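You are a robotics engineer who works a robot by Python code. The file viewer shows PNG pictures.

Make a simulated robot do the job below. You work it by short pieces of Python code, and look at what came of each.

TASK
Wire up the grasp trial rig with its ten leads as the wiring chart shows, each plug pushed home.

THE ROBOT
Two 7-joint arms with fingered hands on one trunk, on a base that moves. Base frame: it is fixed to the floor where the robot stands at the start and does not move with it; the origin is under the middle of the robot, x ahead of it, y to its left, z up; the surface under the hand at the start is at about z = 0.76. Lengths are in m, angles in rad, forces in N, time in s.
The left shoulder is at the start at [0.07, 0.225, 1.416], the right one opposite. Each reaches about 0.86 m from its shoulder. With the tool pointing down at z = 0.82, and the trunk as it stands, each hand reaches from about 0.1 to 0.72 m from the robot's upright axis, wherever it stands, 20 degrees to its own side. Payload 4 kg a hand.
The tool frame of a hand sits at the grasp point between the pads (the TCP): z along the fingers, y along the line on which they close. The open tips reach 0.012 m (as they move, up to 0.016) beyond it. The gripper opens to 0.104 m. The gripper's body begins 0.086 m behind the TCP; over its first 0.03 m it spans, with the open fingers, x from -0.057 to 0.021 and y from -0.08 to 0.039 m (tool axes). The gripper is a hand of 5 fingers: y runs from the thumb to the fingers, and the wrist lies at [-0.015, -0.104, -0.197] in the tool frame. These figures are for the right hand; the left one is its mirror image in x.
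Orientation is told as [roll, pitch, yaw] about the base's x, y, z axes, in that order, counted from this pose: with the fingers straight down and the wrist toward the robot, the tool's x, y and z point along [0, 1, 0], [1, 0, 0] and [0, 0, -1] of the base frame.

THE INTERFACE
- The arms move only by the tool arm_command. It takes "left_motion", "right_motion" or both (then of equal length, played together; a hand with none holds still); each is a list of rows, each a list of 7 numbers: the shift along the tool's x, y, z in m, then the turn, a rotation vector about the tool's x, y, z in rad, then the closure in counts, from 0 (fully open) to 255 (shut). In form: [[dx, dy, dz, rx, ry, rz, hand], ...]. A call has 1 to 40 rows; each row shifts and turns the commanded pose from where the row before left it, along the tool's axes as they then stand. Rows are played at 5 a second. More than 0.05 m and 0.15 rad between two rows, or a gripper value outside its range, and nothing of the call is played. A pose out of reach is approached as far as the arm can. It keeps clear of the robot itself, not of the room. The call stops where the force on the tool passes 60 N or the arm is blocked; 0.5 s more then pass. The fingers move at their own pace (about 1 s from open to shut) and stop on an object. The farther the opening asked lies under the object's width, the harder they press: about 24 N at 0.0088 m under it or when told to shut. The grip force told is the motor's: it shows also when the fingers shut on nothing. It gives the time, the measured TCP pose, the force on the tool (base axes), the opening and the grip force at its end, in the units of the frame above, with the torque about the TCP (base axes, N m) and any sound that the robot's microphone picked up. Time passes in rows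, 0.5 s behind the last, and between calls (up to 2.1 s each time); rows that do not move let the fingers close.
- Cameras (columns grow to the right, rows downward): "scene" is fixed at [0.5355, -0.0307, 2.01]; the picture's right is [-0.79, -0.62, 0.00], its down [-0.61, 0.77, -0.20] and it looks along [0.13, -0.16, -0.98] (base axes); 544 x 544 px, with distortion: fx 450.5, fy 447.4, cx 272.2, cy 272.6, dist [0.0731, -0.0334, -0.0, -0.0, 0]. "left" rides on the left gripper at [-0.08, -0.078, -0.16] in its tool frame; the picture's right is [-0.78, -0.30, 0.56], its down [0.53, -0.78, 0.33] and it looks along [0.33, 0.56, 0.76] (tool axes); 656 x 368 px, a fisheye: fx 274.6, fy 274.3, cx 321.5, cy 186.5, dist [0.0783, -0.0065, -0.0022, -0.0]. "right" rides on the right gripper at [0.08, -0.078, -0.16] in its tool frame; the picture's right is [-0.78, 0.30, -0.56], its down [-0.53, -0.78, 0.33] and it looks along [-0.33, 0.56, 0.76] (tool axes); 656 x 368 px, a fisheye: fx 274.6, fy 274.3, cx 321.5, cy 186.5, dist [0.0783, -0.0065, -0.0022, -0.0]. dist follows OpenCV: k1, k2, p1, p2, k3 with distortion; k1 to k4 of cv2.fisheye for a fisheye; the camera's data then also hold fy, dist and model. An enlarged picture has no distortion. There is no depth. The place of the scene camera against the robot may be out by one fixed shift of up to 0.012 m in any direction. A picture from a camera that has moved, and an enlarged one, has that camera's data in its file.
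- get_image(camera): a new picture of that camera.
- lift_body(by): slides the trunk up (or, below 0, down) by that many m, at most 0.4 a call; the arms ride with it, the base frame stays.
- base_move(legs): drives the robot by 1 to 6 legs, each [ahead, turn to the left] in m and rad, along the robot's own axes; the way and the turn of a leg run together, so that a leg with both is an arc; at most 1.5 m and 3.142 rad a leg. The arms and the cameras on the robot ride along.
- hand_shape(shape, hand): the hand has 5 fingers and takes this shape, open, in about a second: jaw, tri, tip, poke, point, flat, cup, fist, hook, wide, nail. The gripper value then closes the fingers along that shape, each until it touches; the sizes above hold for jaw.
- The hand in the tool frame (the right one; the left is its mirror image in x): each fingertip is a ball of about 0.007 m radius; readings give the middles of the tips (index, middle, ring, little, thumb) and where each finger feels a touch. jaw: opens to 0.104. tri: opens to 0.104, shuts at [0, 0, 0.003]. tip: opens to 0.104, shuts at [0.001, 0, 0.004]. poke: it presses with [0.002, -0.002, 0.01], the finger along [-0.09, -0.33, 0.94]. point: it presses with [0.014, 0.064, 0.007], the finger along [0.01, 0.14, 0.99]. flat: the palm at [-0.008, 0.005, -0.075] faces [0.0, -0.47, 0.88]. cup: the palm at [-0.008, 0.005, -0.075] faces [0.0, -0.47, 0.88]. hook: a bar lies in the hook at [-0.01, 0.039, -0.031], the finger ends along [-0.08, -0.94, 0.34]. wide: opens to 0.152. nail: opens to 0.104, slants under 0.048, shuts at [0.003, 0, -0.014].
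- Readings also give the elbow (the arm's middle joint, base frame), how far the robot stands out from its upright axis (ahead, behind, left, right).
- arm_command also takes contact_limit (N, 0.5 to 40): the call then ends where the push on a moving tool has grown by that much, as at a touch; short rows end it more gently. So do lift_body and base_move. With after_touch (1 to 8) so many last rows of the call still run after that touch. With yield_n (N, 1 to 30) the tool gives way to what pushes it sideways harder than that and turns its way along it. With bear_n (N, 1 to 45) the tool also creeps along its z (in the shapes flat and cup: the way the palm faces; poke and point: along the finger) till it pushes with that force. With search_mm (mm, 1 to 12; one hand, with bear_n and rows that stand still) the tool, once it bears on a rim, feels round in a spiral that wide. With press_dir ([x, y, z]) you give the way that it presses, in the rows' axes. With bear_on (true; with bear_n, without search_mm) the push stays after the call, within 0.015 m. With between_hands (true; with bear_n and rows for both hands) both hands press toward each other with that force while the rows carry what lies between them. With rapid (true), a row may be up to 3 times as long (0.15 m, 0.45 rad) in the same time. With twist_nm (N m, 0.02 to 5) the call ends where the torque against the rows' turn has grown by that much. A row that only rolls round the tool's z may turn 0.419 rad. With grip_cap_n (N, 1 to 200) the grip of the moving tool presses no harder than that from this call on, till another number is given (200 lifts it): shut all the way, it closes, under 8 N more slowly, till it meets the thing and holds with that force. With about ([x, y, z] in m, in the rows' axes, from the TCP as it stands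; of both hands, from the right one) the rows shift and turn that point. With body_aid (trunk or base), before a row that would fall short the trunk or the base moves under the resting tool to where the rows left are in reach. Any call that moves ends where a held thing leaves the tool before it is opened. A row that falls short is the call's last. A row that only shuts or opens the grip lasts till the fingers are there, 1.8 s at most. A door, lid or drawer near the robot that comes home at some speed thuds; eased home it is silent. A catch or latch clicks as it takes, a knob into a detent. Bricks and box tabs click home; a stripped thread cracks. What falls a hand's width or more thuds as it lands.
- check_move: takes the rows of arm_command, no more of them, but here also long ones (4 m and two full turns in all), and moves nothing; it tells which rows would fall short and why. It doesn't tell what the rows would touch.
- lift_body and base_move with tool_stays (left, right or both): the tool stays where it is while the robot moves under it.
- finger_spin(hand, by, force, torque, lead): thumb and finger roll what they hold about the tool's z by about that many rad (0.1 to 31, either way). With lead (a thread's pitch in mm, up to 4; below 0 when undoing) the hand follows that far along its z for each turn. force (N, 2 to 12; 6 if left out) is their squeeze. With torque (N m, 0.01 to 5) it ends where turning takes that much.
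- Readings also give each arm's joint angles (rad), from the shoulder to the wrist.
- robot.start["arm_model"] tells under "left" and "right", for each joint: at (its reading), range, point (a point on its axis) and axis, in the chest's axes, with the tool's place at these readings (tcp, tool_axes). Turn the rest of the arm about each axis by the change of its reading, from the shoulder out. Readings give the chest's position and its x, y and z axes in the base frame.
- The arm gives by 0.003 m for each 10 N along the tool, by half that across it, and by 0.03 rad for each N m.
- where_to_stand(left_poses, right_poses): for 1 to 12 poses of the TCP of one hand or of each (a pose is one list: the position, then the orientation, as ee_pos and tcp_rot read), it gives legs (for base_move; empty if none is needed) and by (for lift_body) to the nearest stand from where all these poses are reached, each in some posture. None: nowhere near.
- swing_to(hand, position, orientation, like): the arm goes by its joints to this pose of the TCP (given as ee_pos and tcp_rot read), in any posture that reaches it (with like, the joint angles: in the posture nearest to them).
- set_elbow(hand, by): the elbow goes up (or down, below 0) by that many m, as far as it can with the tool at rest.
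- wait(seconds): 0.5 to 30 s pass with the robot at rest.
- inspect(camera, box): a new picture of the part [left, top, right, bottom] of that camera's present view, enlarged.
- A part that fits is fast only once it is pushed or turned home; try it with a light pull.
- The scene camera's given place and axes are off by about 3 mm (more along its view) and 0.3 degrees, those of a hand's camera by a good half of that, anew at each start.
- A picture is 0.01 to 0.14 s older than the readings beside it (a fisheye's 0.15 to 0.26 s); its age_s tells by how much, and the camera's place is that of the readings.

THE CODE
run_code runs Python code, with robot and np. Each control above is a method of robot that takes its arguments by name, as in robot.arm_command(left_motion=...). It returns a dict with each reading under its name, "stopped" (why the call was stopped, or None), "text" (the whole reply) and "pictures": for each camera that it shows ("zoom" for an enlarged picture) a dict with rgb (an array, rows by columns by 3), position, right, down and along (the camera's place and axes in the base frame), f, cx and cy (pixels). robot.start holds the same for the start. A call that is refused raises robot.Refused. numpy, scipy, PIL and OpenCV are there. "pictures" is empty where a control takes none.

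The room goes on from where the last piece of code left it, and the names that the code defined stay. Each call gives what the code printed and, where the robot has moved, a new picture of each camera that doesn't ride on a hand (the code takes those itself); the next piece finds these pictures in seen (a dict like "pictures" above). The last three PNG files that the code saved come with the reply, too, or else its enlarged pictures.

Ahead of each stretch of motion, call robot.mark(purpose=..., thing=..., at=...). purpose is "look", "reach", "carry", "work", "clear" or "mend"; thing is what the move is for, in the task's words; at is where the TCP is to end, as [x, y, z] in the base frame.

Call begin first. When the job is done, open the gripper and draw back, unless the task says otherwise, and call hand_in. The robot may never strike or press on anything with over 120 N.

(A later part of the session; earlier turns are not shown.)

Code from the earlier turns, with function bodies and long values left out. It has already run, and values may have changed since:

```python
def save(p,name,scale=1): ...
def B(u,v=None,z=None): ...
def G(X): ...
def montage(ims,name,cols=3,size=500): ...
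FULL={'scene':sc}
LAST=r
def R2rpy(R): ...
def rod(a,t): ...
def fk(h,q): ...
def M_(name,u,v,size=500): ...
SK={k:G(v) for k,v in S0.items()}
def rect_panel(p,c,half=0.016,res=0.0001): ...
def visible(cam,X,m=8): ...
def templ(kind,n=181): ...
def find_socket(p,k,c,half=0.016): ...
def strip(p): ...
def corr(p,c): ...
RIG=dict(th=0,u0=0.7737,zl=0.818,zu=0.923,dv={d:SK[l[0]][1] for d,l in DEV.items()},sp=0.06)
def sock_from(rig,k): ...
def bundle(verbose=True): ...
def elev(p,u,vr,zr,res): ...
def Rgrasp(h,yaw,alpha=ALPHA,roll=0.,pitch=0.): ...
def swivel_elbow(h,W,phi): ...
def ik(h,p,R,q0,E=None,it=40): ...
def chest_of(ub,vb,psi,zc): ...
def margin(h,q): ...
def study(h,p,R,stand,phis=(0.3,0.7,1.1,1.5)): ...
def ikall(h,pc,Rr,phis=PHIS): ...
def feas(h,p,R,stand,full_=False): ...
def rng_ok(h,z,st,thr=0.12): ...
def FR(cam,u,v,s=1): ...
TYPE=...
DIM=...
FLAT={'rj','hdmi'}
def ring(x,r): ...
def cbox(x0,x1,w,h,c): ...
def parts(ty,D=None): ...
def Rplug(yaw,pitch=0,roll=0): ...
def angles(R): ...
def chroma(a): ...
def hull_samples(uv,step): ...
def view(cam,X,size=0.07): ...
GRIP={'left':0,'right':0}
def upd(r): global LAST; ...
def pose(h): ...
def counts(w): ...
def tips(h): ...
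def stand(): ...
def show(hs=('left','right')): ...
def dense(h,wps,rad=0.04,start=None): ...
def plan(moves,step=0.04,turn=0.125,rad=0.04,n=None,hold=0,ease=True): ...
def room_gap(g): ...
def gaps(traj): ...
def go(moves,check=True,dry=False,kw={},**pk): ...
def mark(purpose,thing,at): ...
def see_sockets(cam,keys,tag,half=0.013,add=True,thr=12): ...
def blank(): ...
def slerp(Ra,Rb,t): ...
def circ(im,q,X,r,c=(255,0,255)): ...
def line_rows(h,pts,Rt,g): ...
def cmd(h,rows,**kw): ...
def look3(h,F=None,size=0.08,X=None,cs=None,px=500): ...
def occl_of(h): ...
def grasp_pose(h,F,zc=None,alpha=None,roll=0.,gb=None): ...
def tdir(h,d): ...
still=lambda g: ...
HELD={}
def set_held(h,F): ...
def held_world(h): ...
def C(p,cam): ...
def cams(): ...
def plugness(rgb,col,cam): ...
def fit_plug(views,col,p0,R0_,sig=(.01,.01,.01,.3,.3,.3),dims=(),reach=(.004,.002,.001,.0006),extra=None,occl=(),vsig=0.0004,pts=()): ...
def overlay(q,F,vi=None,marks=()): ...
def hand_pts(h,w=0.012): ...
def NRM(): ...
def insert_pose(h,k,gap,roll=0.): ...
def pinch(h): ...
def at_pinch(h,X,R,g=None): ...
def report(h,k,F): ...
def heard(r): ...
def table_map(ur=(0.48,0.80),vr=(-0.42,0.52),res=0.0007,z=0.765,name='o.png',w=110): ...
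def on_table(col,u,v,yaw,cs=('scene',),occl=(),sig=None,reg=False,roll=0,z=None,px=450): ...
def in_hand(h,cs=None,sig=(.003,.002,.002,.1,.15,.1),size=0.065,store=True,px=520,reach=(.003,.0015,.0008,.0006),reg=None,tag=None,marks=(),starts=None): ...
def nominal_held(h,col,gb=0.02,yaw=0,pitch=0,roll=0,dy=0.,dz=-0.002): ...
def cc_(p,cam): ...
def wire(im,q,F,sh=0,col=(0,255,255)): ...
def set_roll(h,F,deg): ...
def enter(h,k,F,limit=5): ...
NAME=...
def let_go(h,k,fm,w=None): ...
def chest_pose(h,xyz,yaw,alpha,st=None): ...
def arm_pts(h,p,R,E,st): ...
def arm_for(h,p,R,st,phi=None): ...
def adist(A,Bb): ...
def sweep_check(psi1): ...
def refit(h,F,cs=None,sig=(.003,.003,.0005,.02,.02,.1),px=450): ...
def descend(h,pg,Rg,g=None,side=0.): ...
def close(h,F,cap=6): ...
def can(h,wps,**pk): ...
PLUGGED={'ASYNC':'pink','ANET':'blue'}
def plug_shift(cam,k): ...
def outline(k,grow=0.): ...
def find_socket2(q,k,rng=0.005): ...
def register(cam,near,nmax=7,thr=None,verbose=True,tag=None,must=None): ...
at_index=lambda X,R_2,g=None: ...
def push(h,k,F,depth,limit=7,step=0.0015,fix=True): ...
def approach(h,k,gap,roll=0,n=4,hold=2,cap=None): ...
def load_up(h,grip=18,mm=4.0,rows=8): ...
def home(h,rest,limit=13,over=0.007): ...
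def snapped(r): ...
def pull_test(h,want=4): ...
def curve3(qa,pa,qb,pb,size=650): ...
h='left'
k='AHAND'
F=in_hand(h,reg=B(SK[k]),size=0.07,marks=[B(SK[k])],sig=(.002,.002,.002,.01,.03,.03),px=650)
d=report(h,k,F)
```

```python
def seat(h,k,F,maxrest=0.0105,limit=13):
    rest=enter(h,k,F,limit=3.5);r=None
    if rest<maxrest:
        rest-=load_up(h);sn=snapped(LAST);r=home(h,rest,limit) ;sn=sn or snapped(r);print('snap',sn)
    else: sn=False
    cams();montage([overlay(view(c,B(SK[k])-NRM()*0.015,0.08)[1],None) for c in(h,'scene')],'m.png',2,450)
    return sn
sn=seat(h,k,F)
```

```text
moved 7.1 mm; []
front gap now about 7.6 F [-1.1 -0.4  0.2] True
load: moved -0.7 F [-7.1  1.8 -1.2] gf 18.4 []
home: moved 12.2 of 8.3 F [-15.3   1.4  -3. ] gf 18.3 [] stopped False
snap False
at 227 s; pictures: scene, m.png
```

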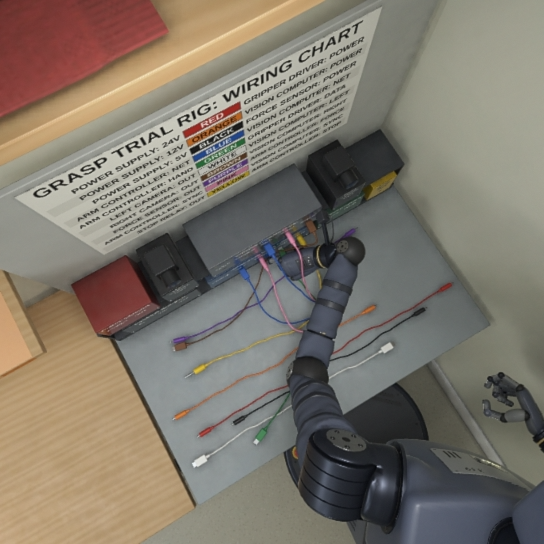

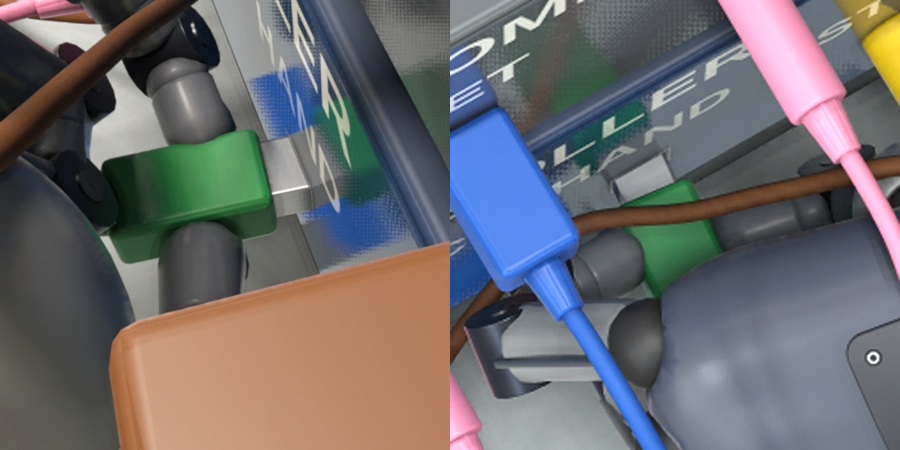

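```python
print(LAST['text'][:900])
def at_socket(k,col,gap,cs,occl=(),size=0.07,px=600,sig=(.003,.002,.002,.05,.15,.1),pitch=0):
    cams();n=NRM();p=B(SK[k])-n*gap;R=Rplug(RIG['th'],np.radians(pitch));c=p-n*0.012
    cs=[c_ for c_ in cs if visible(c_,c,12)]
    for cam in cs: register(cam,B(SK[k]),verbose=False)
    vs=[view(cam,c,size) for cam in cs]
    F=fit_plug(vs,col,p,R,sig=sig,occl=occl,reach=(.003,.0015,.0008,.0006))
    print(F['n'],round(F['rms'],2));report(None,k,F)
    montage([overlay(vs[i][1],F,i,[B(SK[k])]) for i in range(len(vs))],'m.png',len(vs),px);return F
Fs=at_socket(k,'green',0.0075,('left','scene','right'),occl_of(h),pitch=4)
save(FULL['left'],'l.png',2);print(G(pinch(h)))
```

```text
time_s: 226.6
left_ee_pos: [0.7047, -0.2831, 0.8064]
left_tcp_rot: [-0.526, -0.088, 1.206]
left_force: [-13.6, 7.1, -3.0]
left_torque: [-0.23, -0.13, 0.07]
left_grip_width: 0.0106
left_grip_force: 18.3
left_shape: nail
left_fingertips: [[-0.0058, 0.0136, -0.0132], [0.0092, -0.003, -0.0593], [0.0247, -0.0039, -0.0651], [0.0368, -0.0056, -0.0705], [0.0009, -0.0129, -0.0161]]
left_touch: [[-0.0048, 0.0088, -0.0115], -, -, -, [0.0024, -0.0084, -0.0094]]
left_joint angles: [0.321, 0.166, -0.173, 1.339, -0.651, -1.885, 2.461]
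left_elbow: [0.4642, -0.0594, 0.9579]
right_ee_pos: [0.1055, -0.2885, 0.8616]
right_tcp_rot: [1.047, -0.003, -1.136]
right_force: [0.1, 0.4, 1.3]
right_torque: [-0.02, 0.01, 0.01]
right_grip_width: 0.0249
right_grip_force: 0.1
right_shape: nail
right_fingertips: [[0.0018, 0.0196, -0.012], [-0.0094, -0.004, -0.0471], [-0.0245, -0.0073, -0.0558], [-0.0363, -0.0085, -0.062],
[31, 18, 14] 0.56
tip rel. socket (in,left,up) mm [6.15 3.42 5.05] front gap 6.46 yaw,pitch,roll deg [ 3.7  9.3 -1.7]
[0.7545 0.0016 0.8208]
at 227 s; pictures: m.png, l.png
```

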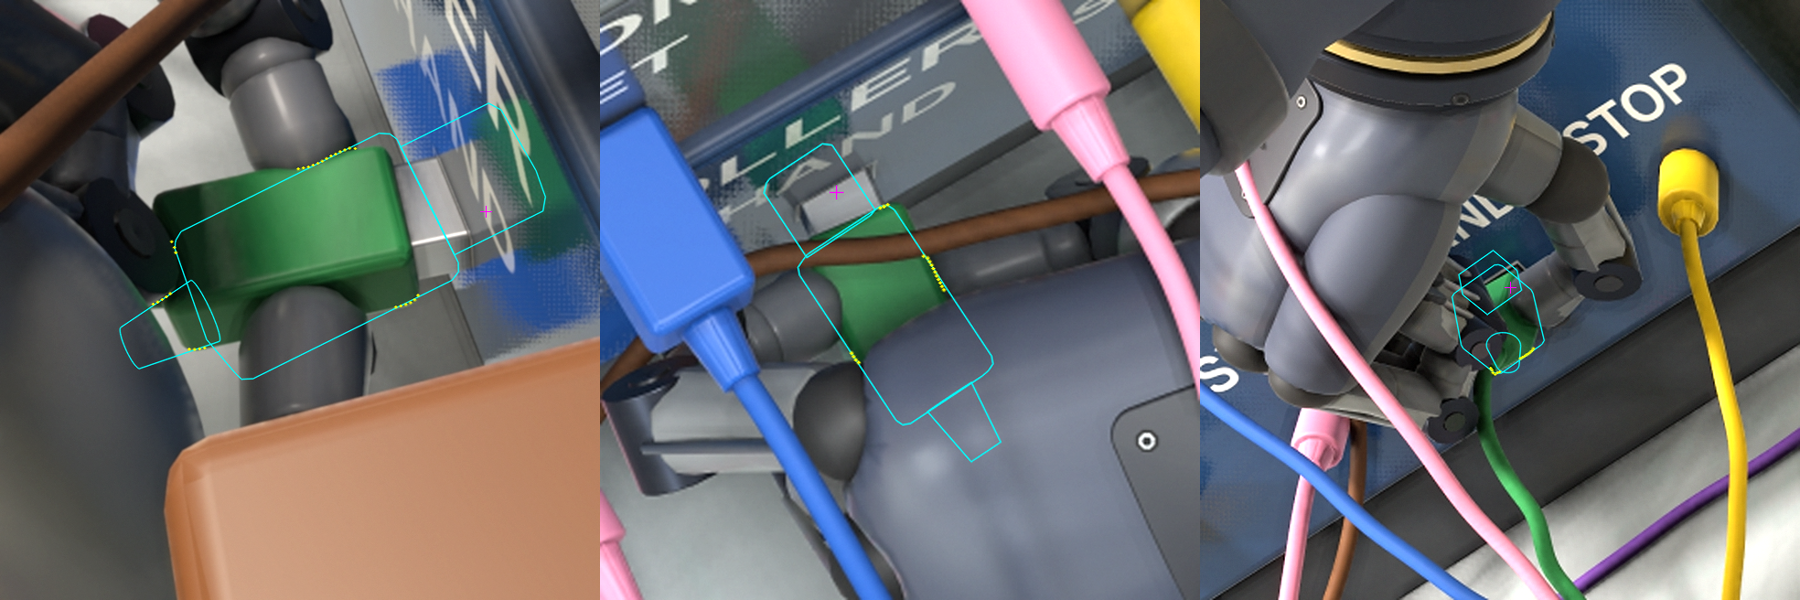

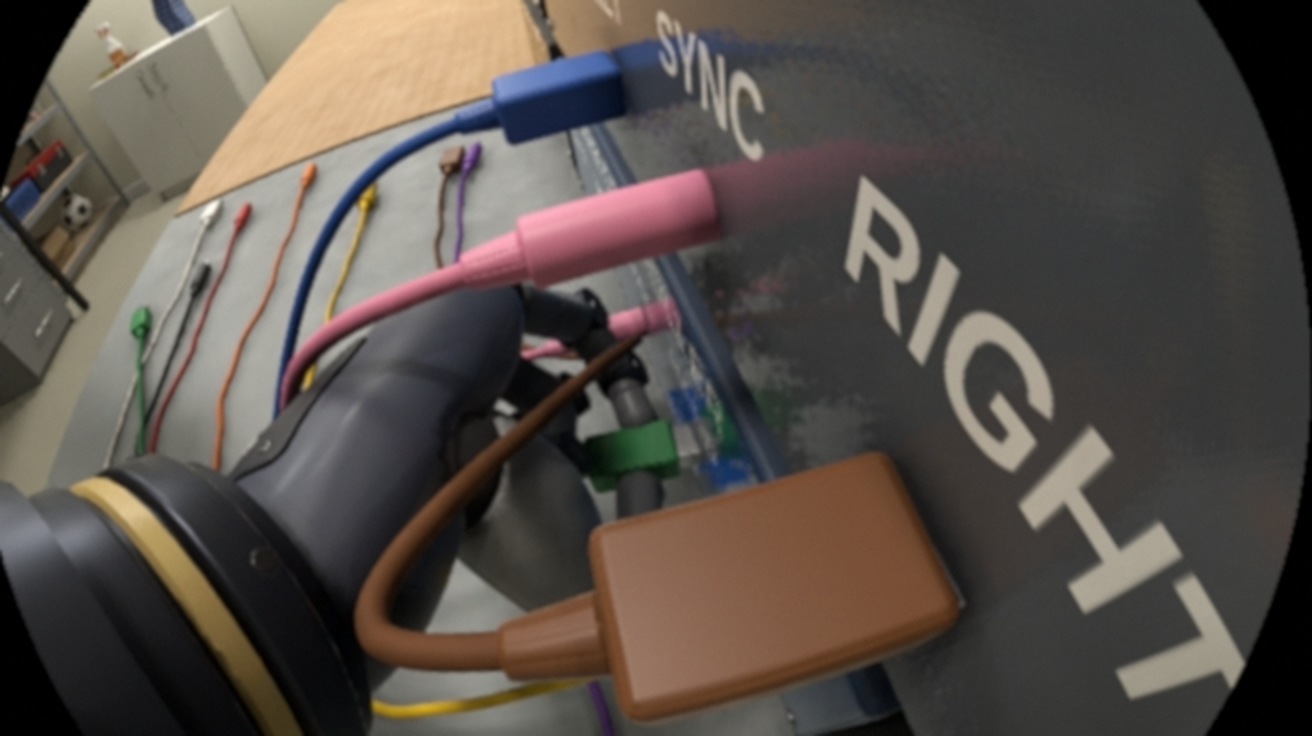

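```python
import linecache
ks=sorted([k_ for k_ in linecache.cache if k_.startswith('code')],key=lambda s:int(s[4:]))
print(len(ks))
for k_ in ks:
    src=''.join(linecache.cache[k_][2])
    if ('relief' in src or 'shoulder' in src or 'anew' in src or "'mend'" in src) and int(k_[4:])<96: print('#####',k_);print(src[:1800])
blank()
```

```text
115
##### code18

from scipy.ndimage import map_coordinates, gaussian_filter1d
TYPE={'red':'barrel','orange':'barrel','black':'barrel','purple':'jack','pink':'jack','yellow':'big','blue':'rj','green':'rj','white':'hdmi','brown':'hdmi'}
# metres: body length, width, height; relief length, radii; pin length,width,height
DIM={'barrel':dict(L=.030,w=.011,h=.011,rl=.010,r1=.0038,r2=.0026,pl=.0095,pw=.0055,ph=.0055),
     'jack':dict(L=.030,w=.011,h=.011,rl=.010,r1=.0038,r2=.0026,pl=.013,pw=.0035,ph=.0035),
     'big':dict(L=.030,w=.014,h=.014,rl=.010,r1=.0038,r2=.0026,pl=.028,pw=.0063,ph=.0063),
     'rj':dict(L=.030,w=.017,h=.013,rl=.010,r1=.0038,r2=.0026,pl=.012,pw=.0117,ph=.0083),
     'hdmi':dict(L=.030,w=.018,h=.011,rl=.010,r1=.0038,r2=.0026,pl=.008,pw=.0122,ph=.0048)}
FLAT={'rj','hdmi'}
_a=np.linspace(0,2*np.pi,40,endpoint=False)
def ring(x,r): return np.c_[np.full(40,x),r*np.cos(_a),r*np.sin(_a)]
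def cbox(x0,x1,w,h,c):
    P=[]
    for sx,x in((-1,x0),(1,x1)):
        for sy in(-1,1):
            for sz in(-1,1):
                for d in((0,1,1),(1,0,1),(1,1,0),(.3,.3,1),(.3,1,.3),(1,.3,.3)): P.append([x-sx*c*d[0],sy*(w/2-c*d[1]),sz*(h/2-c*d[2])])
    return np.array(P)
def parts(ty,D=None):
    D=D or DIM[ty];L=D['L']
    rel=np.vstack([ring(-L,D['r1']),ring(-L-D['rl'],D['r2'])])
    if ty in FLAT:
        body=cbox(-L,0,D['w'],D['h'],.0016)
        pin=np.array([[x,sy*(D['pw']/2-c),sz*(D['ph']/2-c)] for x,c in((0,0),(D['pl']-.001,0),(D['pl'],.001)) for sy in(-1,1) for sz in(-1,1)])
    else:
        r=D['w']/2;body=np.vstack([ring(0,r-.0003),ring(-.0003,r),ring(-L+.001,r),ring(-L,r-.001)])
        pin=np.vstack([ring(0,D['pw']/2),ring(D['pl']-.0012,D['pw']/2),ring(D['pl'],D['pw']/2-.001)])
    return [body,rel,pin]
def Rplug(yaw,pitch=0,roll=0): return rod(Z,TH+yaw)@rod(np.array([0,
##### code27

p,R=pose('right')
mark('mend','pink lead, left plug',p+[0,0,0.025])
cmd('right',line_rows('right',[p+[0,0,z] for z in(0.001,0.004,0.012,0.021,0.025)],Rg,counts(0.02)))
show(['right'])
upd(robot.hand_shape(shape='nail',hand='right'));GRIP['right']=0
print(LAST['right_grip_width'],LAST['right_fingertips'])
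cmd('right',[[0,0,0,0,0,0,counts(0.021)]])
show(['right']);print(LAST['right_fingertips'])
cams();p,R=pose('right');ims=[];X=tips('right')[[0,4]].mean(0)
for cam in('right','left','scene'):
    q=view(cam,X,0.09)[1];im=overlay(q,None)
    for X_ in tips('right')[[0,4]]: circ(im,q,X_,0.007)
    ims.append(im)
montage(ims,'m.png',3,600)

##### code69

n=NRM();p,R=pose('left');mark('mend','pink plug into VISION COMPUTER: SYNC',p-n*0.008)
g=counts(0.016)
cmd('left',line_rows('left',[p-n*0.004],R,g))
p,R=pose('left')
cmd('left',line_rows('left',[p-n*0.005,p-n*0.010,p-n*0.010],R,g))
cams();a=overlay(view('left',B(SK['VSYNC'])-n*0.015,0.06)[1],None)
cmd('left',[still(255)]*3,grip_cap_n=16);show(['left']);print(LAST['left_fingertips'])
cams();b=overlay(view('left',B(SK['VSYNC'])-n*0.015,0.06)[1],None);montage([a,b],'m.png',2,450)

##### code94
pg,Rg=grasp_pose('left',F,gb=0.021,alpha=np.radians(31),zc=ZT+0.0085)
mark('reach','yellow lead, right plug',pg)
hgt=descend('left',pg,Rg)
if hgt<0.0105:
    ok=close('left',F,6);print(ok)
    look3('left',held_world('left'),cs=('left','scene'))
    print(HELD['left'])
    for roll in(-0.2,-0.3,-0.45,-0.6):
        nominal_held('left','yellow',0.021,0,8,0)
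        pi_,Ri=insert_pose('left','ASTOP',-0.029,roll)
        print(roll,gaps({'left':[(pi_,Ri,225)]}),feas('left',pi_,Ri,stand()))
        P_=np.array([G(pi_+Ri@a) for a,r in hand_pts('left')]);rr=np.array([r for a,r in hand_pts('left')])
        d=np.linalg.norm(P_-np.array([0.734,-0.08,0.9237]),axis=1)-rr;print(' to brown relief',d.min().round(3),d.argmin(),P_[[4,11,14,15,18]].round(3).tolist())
at 227 s; pictures: m.png
```

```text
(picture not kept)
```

```python
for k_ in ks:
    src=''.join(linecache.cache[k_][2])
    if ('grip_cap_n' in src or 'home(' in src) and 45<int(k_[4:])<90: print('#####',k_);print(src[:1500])
blank()
```

```text
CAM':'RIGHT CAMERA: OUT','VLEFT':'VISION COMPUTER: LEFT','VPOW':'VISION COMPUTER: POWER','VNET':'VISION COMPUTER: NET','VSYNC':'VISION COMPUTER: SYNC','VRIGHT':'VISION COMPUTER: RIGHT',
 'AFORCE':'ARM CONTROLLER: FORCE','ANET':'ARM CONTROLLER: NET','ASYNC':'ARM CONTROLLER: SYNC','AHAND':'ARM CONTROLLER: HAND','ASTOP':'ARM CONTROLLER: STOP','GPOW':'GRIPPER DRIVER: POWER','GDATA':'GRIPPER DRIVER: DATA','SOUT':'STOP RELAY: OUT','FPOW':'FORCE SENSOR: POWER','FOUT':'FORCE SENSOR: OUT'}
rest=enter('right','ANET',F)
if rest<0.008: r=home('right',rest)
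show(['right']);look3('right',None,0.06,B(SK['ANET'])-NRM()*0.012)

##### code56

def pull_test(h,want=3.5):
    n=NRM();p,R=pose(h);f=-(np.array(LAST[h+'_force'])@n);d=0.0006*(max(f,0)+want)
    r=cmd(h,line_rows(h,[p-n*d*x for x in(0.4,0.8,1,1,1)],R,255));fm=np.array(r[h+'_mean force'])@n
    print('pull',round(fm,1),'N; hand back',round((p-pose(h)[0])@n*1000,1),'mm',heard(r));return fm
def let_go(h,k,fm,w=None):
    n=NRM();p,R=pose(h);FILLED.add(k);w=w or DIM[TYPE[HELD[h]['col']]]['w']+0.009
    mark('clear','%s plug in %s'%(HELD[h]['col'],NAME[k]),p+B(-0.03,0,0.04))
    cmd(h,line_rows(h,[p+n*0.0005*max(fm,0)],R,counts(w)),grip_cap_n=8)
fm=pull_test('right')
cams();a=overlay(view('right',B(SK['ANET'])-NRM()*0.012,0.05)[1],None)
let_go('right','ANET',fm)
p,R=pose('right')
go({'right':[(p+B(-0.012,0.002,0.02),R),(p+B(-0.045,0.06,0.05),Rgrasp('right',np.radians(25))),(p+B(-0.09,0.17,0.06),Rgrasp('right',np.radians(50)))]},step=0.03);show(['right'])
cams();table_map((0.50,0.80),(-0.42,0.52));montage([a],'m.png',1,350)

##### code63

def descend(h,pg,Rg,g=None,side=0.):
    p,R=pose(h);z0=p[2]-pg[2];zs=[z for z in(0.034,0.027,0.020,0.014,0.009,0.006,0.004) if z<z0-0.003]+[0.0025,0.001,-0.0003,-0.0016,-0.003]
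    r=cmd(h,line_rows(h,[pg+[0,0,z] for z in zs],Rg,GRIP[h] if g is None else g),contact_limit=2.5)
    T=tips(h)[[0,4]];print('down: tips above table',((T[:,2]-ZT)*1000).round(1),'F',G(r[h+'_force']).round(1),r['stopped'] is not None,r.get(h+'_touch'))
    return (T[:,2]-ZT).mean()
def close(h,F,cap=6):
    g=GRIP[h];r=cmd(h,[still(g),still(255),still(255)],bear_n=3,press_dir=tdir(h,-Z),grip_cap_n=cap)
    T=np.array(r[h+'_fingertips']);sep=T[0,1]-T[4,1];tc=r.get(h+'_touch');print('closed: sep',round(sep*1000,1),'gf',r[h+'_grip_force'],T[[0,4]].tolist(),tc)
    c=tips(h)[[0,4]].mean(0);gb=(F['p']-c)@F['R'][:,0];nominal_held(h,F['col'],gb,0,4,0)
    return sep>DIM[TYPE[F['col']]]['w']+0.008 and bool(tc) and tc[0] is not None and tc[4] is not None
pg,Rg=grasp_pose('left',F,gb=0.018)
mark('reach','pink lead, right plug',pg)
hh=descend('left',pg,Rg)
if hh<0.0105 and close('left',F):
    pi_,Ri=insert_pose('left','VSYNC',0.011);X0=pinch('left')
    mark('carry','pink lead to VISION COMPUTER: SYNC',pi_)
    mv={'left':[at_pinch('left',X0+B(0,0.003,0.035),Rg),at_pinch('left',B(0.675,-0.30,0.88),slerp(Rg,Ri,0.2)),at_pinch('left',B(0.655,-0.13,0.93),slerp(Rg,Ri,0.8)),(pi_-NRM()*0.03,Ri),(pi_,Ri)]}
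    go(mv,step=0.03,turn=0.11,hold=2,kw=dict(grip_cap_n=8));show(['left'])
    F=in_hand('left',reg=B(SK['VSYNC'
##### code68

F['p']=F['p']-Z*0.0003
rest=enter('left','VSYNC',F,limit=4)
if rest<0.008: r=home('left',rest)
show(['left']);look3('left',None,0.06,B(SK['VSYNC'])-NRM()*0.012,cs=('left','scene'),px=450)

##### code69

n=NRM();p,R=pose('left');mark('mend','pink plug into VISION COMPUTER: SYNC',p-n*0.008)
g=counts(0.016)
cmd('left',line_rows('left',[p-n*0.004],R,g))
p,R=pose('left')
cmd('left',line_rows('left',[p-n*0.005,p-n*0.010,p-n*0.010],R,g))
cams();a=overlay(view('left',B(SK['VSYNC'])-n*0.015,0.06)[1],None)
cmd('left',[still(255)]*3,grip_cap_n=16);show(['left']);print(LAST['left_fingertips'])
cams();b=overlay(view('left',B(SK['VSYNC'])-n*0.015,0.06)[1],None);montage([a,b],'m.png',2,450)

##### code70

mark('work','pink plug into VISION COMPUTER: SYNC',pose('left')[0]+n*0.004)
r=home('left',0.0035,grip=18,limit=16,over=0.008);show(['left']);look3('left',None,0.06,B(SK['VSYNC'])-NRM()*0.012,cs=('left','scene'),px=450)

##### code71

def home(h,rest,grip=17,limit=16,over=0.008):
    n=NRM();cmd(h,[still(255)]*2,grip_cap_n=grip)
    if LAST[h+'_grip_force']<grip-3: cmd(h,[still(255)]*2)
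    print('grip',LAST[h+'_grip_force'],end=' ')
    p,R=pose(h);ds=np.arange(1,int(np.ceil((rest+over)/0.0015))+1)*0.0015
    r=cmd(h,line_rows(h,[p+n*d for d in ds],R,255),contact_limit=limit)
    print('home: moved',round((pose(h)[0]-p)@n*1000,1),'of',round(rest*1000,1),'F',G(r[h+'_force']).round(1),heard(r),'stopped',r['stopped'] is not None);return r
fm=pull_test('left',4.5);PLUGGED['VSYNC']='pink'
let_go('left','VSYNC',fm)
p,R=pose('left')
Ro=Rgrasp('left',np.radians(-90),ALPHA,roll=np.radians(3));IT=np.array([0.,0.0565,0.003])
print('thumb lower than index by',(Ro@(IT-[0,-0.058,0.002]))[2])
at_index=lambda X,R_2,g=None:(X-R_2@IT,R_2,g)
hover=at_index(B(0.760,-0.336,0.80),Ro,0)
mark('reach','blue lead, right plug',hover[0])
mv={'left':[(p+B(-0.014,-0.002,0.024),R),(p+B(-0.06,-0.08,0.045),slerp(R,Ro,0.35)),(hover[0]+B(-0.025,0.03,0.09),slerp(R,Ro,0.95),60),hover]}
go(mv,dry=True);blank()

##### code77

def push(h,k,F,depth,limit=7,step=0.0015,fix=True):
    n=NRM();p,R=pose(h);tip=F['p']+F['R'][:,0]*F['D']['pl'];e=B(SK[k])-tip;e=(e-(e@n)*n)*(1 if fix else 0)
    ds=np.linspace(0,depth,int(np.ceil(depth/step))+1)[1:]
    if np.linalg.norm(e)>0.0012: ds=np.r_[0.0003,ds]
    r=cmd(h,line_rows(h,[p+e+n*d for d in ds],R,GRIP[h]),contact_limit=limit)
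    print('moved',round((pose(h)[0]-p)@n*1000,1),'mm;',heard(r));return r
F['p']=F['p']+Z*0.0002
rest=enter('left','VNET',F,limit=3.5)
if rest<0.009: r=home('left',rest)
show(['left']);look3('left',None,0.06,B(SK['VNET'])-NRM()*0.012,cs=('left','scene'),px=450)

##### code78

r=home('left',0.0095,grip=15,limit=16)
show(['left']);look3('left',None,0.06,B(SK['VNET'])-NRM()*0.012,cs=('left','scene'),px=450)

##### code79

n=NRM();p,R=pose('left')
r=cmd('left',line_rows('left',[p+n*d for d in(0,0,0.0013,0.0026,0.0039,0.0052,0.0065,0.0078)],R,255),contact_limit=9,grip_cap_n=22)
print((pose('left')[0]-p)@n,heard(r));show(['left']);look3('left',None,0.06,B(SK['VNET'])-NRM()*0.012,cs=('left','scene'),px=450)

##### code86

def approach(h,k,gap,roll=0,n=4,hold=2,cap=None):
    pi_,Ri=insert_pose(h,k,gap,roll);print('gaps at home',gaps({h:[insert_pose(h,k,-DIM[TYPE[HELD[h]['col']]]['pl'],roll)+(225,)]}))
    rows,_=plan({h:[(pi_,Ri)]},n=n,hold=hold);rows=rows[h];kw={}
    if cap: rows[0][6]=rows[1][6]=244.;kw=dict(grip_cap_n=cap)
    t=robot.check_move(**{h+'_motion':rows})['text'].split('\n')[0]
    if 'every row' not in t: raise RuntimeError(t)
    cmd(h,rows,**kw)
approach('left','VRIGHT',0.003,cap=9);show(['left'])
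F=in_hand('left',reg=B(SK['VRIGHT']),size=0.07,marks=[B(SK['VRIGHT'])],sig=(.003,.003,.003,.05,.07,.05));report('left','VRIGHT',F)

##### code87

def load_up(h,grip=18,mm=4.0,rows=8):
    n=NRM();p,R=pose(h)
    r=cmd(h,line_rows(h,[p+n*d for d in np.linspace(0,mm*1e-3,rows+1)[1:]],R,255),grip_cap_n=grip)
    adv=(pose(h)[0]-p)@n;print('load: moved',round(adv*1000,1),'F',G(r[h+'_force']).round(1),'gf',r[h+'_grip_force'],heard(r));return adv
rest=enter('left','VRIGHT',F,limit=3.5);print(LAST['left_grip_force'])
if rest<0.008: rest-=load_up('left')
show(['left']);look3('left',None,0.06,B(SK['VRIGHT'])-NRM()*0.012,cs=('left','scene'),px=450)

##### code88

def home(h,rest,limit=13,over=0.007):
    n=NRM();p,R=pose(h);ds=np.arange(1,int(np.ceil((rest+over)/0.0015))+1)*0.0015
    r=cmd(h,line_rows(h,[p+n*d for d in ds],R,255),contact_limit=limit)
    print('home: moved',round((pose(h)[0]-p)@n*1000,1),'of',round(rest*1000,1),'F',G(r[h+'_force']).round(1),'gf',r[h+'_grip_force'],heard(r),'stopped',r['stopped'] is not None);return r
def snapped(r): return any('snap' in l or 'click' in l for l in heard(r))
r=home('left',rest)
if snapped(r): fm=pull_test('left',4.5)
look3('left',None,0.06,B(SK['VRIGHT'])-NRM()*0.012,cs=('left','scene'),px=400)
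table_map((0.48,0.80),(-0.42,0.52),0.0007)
at 227 s; pictures: m.png
```

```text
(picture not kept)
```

```python
n=NRM();p,R=pose(h);mark('mend','green plug into '+NAME[k],p-n*0.022)
g=counts(0.0235)
cmd(h,line_rows(h,[p-n*d for d in(0.004,0.007,0.008,0.012,0.018,0.023,0.0255,0.0255,0.0255)],R,[255,255]+[g]*7),grip_cap_n=8)
show((h,));print(G(pinch(h)),G(tips(h)[0]),G(tips(h)[4]))
Fs=at_socket(k,'green',0.0075,('left','scene','right'),occl_of(h),sig=(.003,.002,.002,.03,.1,.1))
```

```text
t 228.5 stopped: None stand [ 0.124  0.05  -0.754  1.261] {'left_mean force': [0.11, 0.14, -0.07], 'right_mean force': [-0.23, 0.46, 0.27]}
  left tcp [0.7421 0.0033 0.8063] F [0.7 0.4 0.4] w 0.0239 gf 0.1 elbow [0.439 0.126 0.955] q [0.276, 0.15, -0.185, 1.408, -0.675, -1.918, 2.459]
[0.7372 0.0012 0.8206] [0.7376 0.0212 0.8218] [ 0.7377 -0.0179  0.8188]
[136, 117, 32] 0.43
tip rel. socket (in,left,up) mm [ 7.14 -0.67  0.74] front gap 5.65 yaw,pitch,roll deg [-0.9  1.7 -2.5]
at 229 s; pictures: scene, m.png
```

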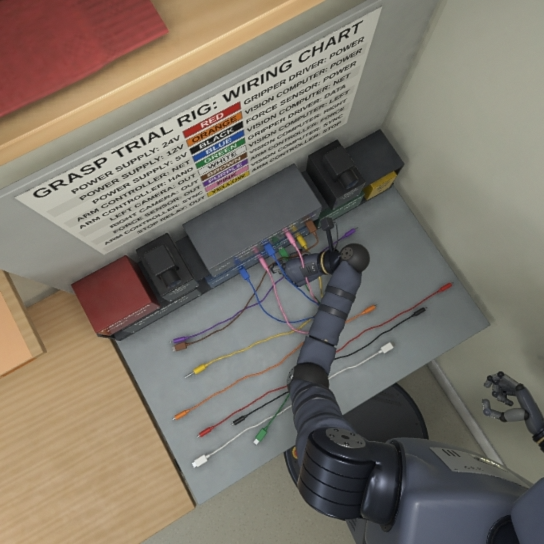

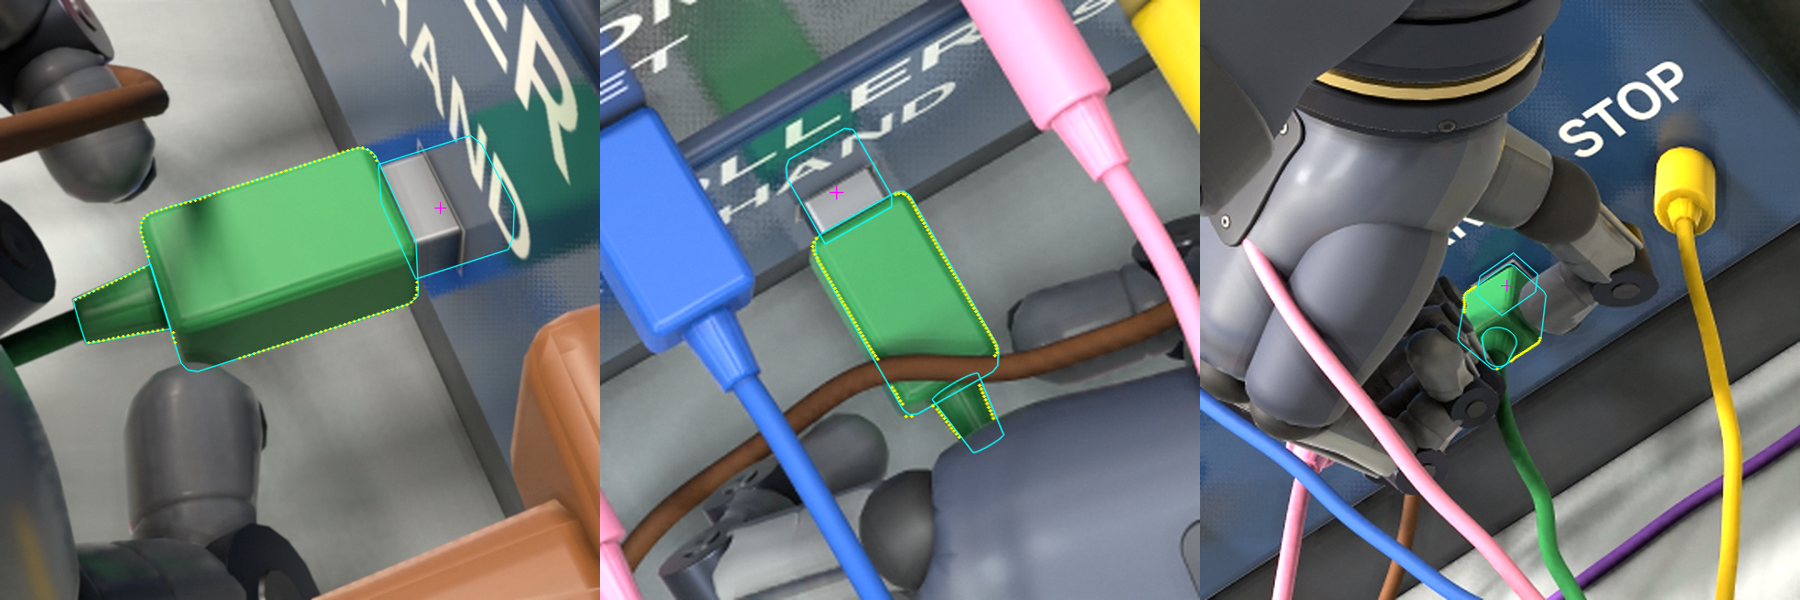

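```python
p,R=pose(h);t=p-n*0.0058+B(0,0.001,-0.001)
cmd(h,line_rows(h,[t,t,t,t],R,[GRIP[h],GRIP[h],255,255]),grip_cap_n=14)
print(LAST['left_fingertips'],LAST['left_grip_force'],LAST.get('left_touch'),G(LAST['left_force']).round(1))
cams();a=overlay(view('left',B(SK[k])-n*0.022,0.07)[1],None)
mark('work','green plug into '+NAME[k],pose(h)[0]+n*0.006)
r=home(h,0.0075,limit=19,over=0.008)
cams();montage([a]+[overlay(view(c,B(SK[k])-n*0.022,0.07)[1],None) for c in('left','scene')],'m.png',3,500)
```

```text
[[-0.0035, 0.01, -0.0127], [0.009, -0.0045, -0.0471], [0.0243, -0.0067, -0.0553], [0.0362, -0.0081, -0.0614], [-0.0026, -0.0195, -0.0151]] 0.1 [None, None, None, None, [-0.0071, -0.0134, -0.0089]] [0.3 1.2 0.2]
home: moved 2.0 of 7.5 F [-5.3 -0.4  2.3] gf 14.3 [] stopped True
at 233 s; pictures: scene, m.png
```

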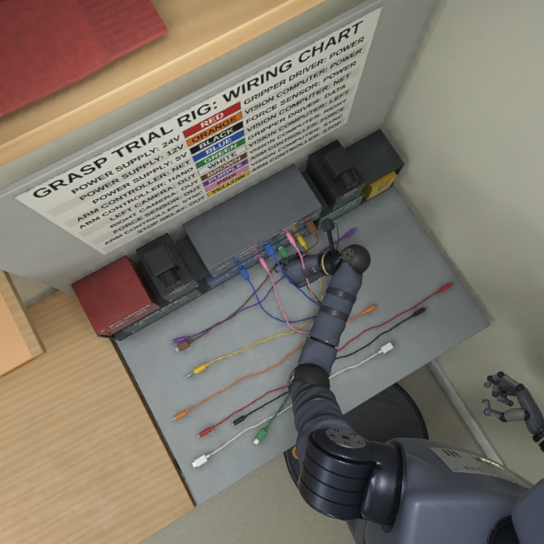

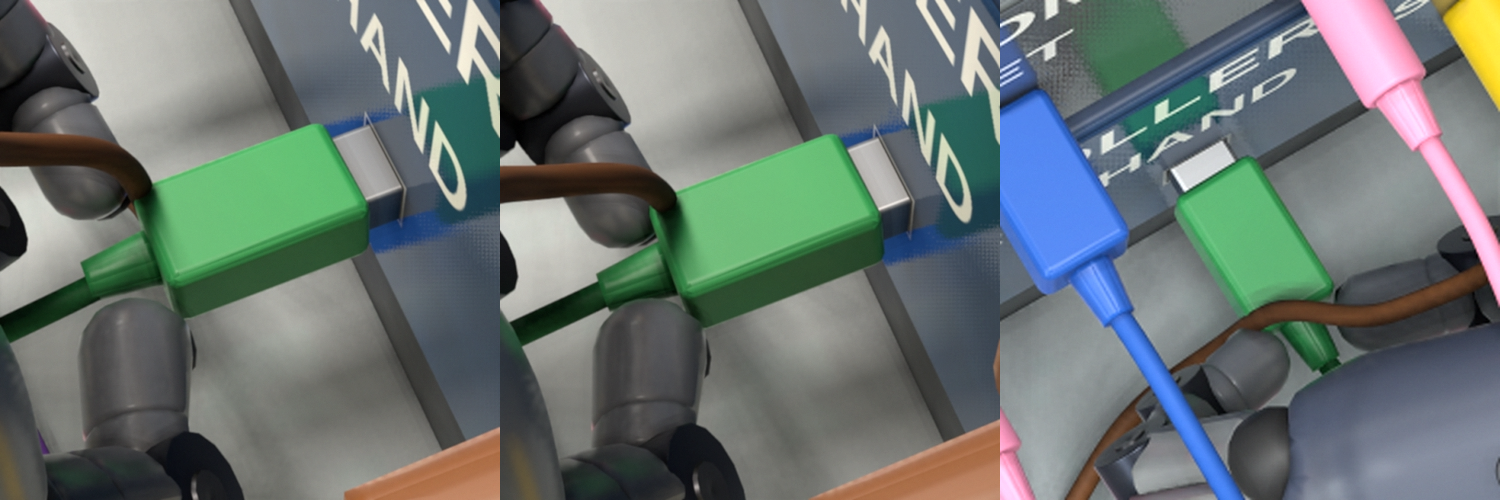

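```python
print(LAST['stopped']);print(LAST['text'][:1000])
cams();montage([overlay(view(c,B(SK[k])-n*0.035,0.06 if c!='right' else 0.09)[1],None) for c in('left','scene','right')],'m.png',3,600);save(FULL['left'],'l.png',2)
```

```text
stopped in row 10 (left hand): the force on the tool changed by as much as was asked; the commanded pose now lies on the row's line, as far along as the tool got
time_s: 232.6
left_ee_pos: [0.6857, -0.2756, 0.8053]
left_tcp_rot: [-0.529, -0.089, 1.204]
left_force: [-5.1, 1.6, 2.3]
left_torque: [0.0, -0.04, 0.01]
left_grip_width: 0.0043
left_grip_force: 14.3
left_shape: nail
left_fingertips: [[-0.0033, 0.0104, -0.0113], [0.0088, -0.0023, -0.0588], [0.0251, -0.0055, -0.0654], [0.0374, -0.0046, -0.0712], [-0.0007, -0.0141, -0.0137]]
left_touch: [[-0.0049, 0.0057, -0.0063], -, -, -, [-0.0054, -0.0116, -0.0057]]
left_joint angles: [0.271, 0.145, -0.182, 1.412, -0.682, -1.918, 2.457]
left_elbow: [0.4506, -0.0486, 0.9504]
right_ee_pos: [0.1053, -0.2904, 0.8612]
right_tcp_rot: [1.047, -0.005, -1.137]
right_force: [0.5, -0.5, 0.3]
right_torque: [-0.01, 0.04, -0.01]
right_grip_width: 0.0249
right_grip_force: 0.0
right_shape: nail
right_fingertips: [[0.0018, 0.0196, -0.012], [-0.0094, -0.004, -0.0471], [-0.0245, -0.0073, -0.0558], [-0.0363, -0.0085, -0.062], [0.002, -0.0199, -0.0149]]
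right_joint angles: [-0.829, 0.316, 0.155, 2.15, 1.557, -0.785, -0.257]
at 233 s; pictures: m.png, l.png
```

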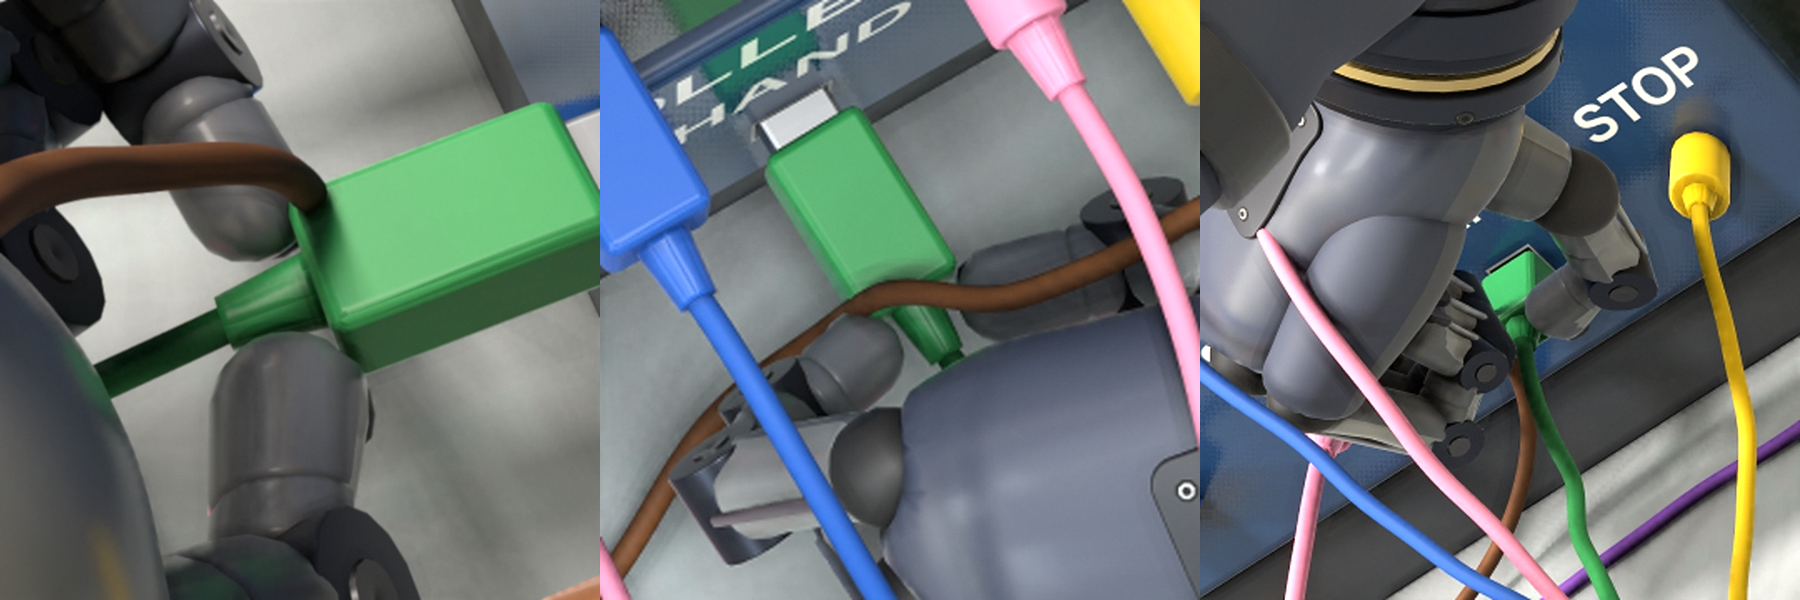

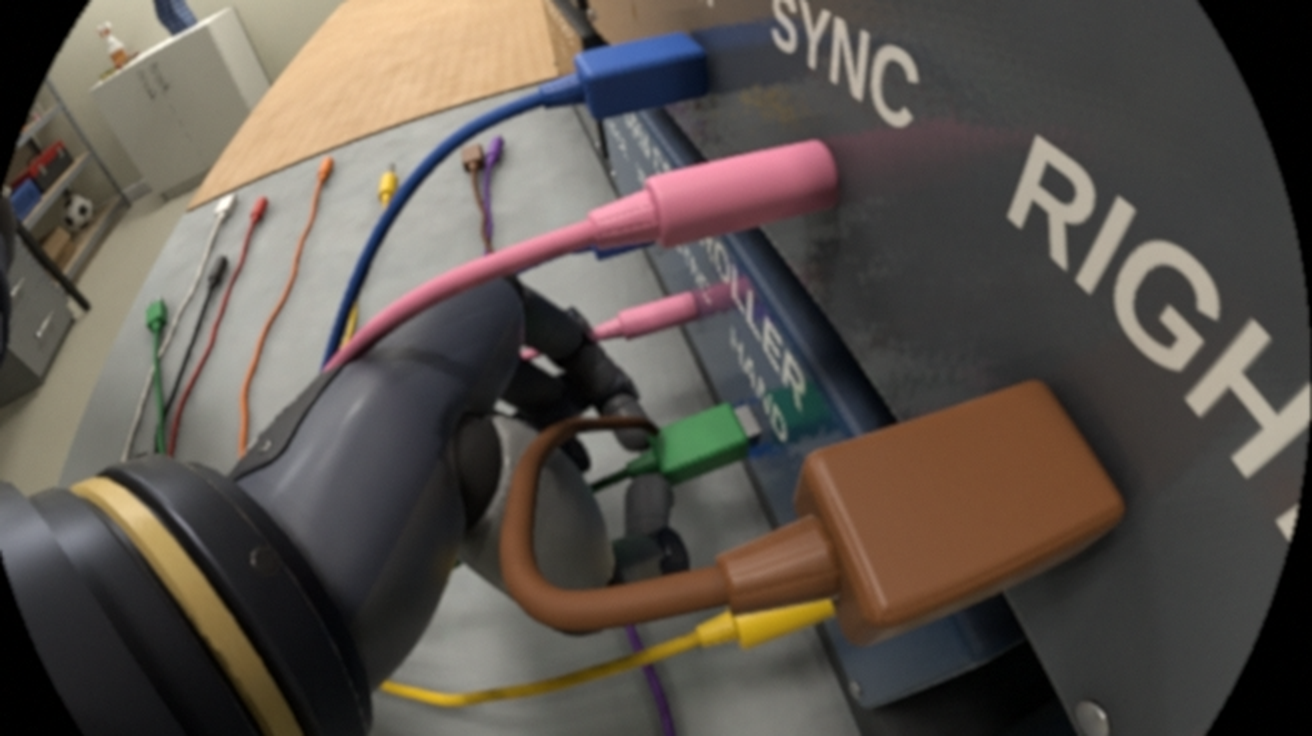

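```python
def press(h,fmax=26,dstep=0.004,cap=18,nmax=7):
    n=NRM();p0=pose(h)[0];f=np.array(LAST[h+'_force']);first=True
    for i in range(nmax):
        p,R=pose(h);lat=f-(f@n)*n;L=np.linalg.norm(lat);cor=lat/L*min(0.0012,0.00035*max(L-0.5,0))
        d=n*min(dstep,max(0.001,(fmax+f@n)*0.00068))+cor
        r=cmd(h,line_rows(h,[p+d*x for x in(0.5,1,1,1,1)],R,255),**(dict(grip_cap_n=cap) if first and cap else {}));first=False
        f=np.array(r[h+'_mean force']);print(' in',round((pose(h)[0]-p0)@n*1000,1),'F',G(f).round(1),'gf',r[h+'_grip_force'],heard(r))
        if snapped(r) or r['stopped'] or -f@n>fmax-1: break
    return snapped(r)
sn=press(h)
cams();montage([overlay(view(c,B(SK[k])-n*0.022,0.07)[1],None) for c in('left','scene','right')],'m.png',3,500)
```

```text
in -1.1 F [-13.6   0.5   0.6] gf 18.1 []
 in 4.4 F [-12.8   0.9   0.7] gf 18.0 ['heard: snap']
at 235 s; pictures: scene, m.png
```

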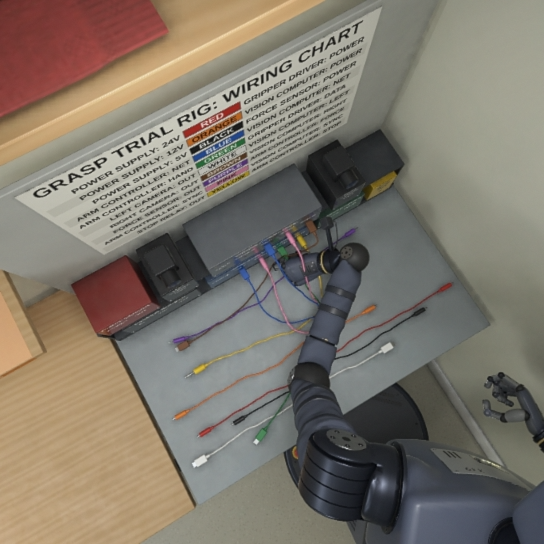

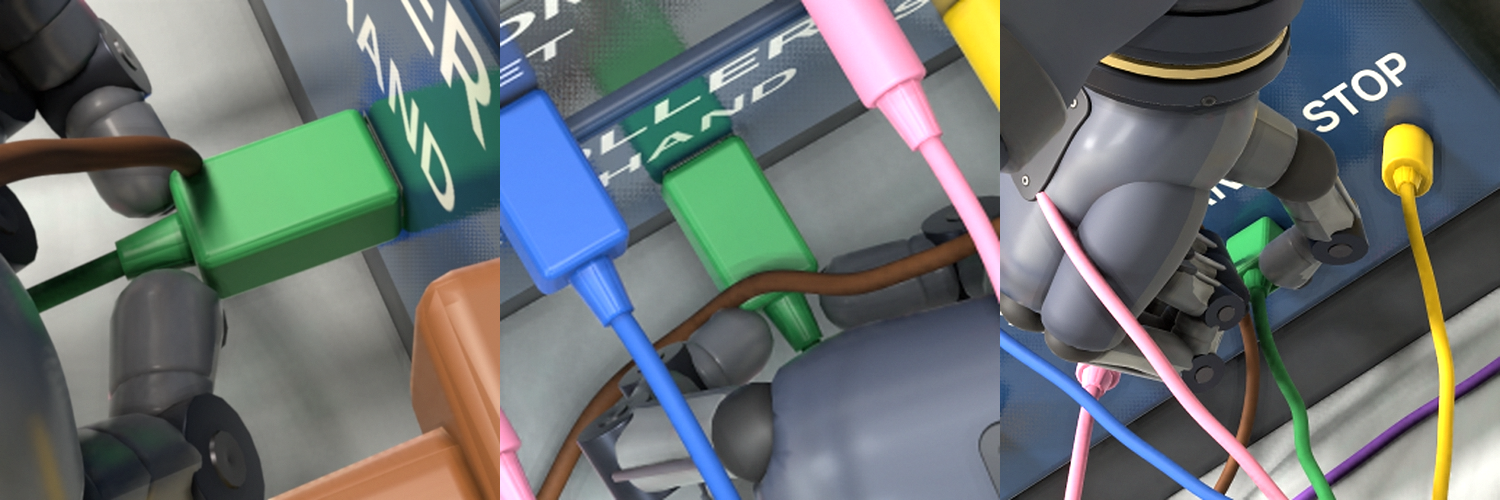

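```python
fm=pull_test(h)
if fm>2:
    let_go(h,k,fm,w=0.024);PLUGGED[k]='green'
Fs=at_socket(k,'green',0.0,('left','scene'),occl_of(h),sig=(.003,.002,.002,.03,.1,.1),px=400)
st=stand()
def ins_nom(h,k,col,roll,gap=None):
    keep=HELD.get(h);nominal_held(h,col,0.022,0,7,4*(1 if h=='right' else -1) if TYPE[col] in FLAT else 0)
    o=insert_pose(h,k,-DIM[TYPE[col]]['pl'] if gap is None else gap,roll);HELD[h]=keep;return o
jobs=[('GDATA','green',0),('SOUT','yellow',0.2),('RCAM','brown',0),('FOUT','purple',0.3),('FOUT','purple',0.7),('VPOW','orange',0.2),('PS24','red',0.4),('GPOW','red',0.3),('FPOW','black',0.7),('VLEFT','white',0),('LCAM','white',0),('AFORCE','purple',.3)]
for kk,col,ro in jobs:
    a=ins_nom('right',kk,col,ro);b=ins_nom('right',kk,col,ro,0.015)
    print(kk,ro,[(ps,round(min(float(feas('right',*x,(st[0],st[1]+dv,ps,1.26))) for x in(a,b)),2)) for dv in(0,0.08) for ps in(0.6,0.75,0.9)],gaps({'right':[a+(225,)]}))
```

```text
pull 2.9 N; hand back 5.2 mm []
[134, 132] 0.39
tip rel. socket (in,left,up) mm [12.43  0.59  0.56] front gap 0.36 yaw,pitch,roll deg [1.8 2.1 1. ]
GDATA 0 [(0.6, 0.45), (0.75, 0.47), (0.9, 0.53), (0.6, 0.56), (0.75, 0.62), (0.9, 0.56)] {('right', 'rig'): (0.0079, 0, 21)}
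SOUT 0.2 [(0.6, 0.42), (0.75, 0.47), (0.9, 0.53), (0.6, 0.55), (0.75, 0.61), (0.9, 0.57)] {('right', 'rig'): (0.0143, 0, 2), ('right', 'wall'): (0.0276, 0, 4)}
RCAM 0 [(0.6, 0.32), (0.75, 0.32), (0.9, 0.35), (0.6, 0.38), (0.75, 0.41), (0.9, 0.45)] {('right', 'rig'): (0.0143, 0, 2), ('right', 'cam'): (0.0185, 0, 2)}
FOUT 0.3 [(0.6, -1.0), (0.75, 0.16), (0.9, 0.19), (0.6, 0.16), (0.75, 0.18), (0.9, 0.16)] {('right', 'rig'): (0.0143, 0, 2)}
FOUT 0.7 [(0.6, 0.19), (0.75, 0.29), (0.9, 0.23), (0.6, 0.29), (0.75, 0.23), (0.9, 0.22)] {('right', 'rig'): (0.0143, 0, 2)}
VPOW 0.2 [(0.6, 0.21), (0.75, 0.15), (0.9, 0.15), (0.6, 0.19), (0.75, 0.19), (0.9, 0.21)] {('right', 'rig'): (0.0143, 0, 2)}
PS24 0.4 [(0.6, 0.24), (0.75, 0.25), (0.9, 0.27), (0.6, 0.29), (0.75, 0.27), (0.9, 0.28)] {('right', 'rig'): (0.0143, 0, 2), ('right', 'cam'): (0.0164, 0, 21)}
GPOW 0.3 [(0.6, 0.42), (0.75, 0.46), (0.9, 0.52), (0.6, 0.59), (0.75, 0.6), (0.9, 0.59)] {('right', 'rig'): (0.0143, 0, 2)}
FPOW 0.7 [(0.6, 0.0), (0.75, 0.18), (0.9, 0.28), (0.6, 0.24), (0.75, 0.27), (0.9, 0.22)] {('right', 'rig'): (0.0143, 0, 2)}
VLEFT 0 [(0.6, 0.12), (0.75, 0.14), (0.9, 0.07), (0.6, 0.11), (0.75, 0.12), (0.9, 0.13)] {('right', 'rig'): (0.0143, 0, 2)}
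LCAM 0 [(0.6, 0.07), (0.75, 0.09), (0.9, 0.16), (0.6, 0.08), (0.75, 0.15), (0.9, 0.1)] {('right', 'rig'): (0.0143, 0, 2), ('right', 'cam'): (0.0228, 0, 2)}
AFORCE 0.3 [(0.6, 0.28), (0.75, 0.25), (0.9, 0.24), (0.6, 0.28), (0.75, 0.3), (0.9, 0.3)] {('right', 'rig'): (0.0143, 0, 2)}
at 237 s; pictures: scene, m.png
```

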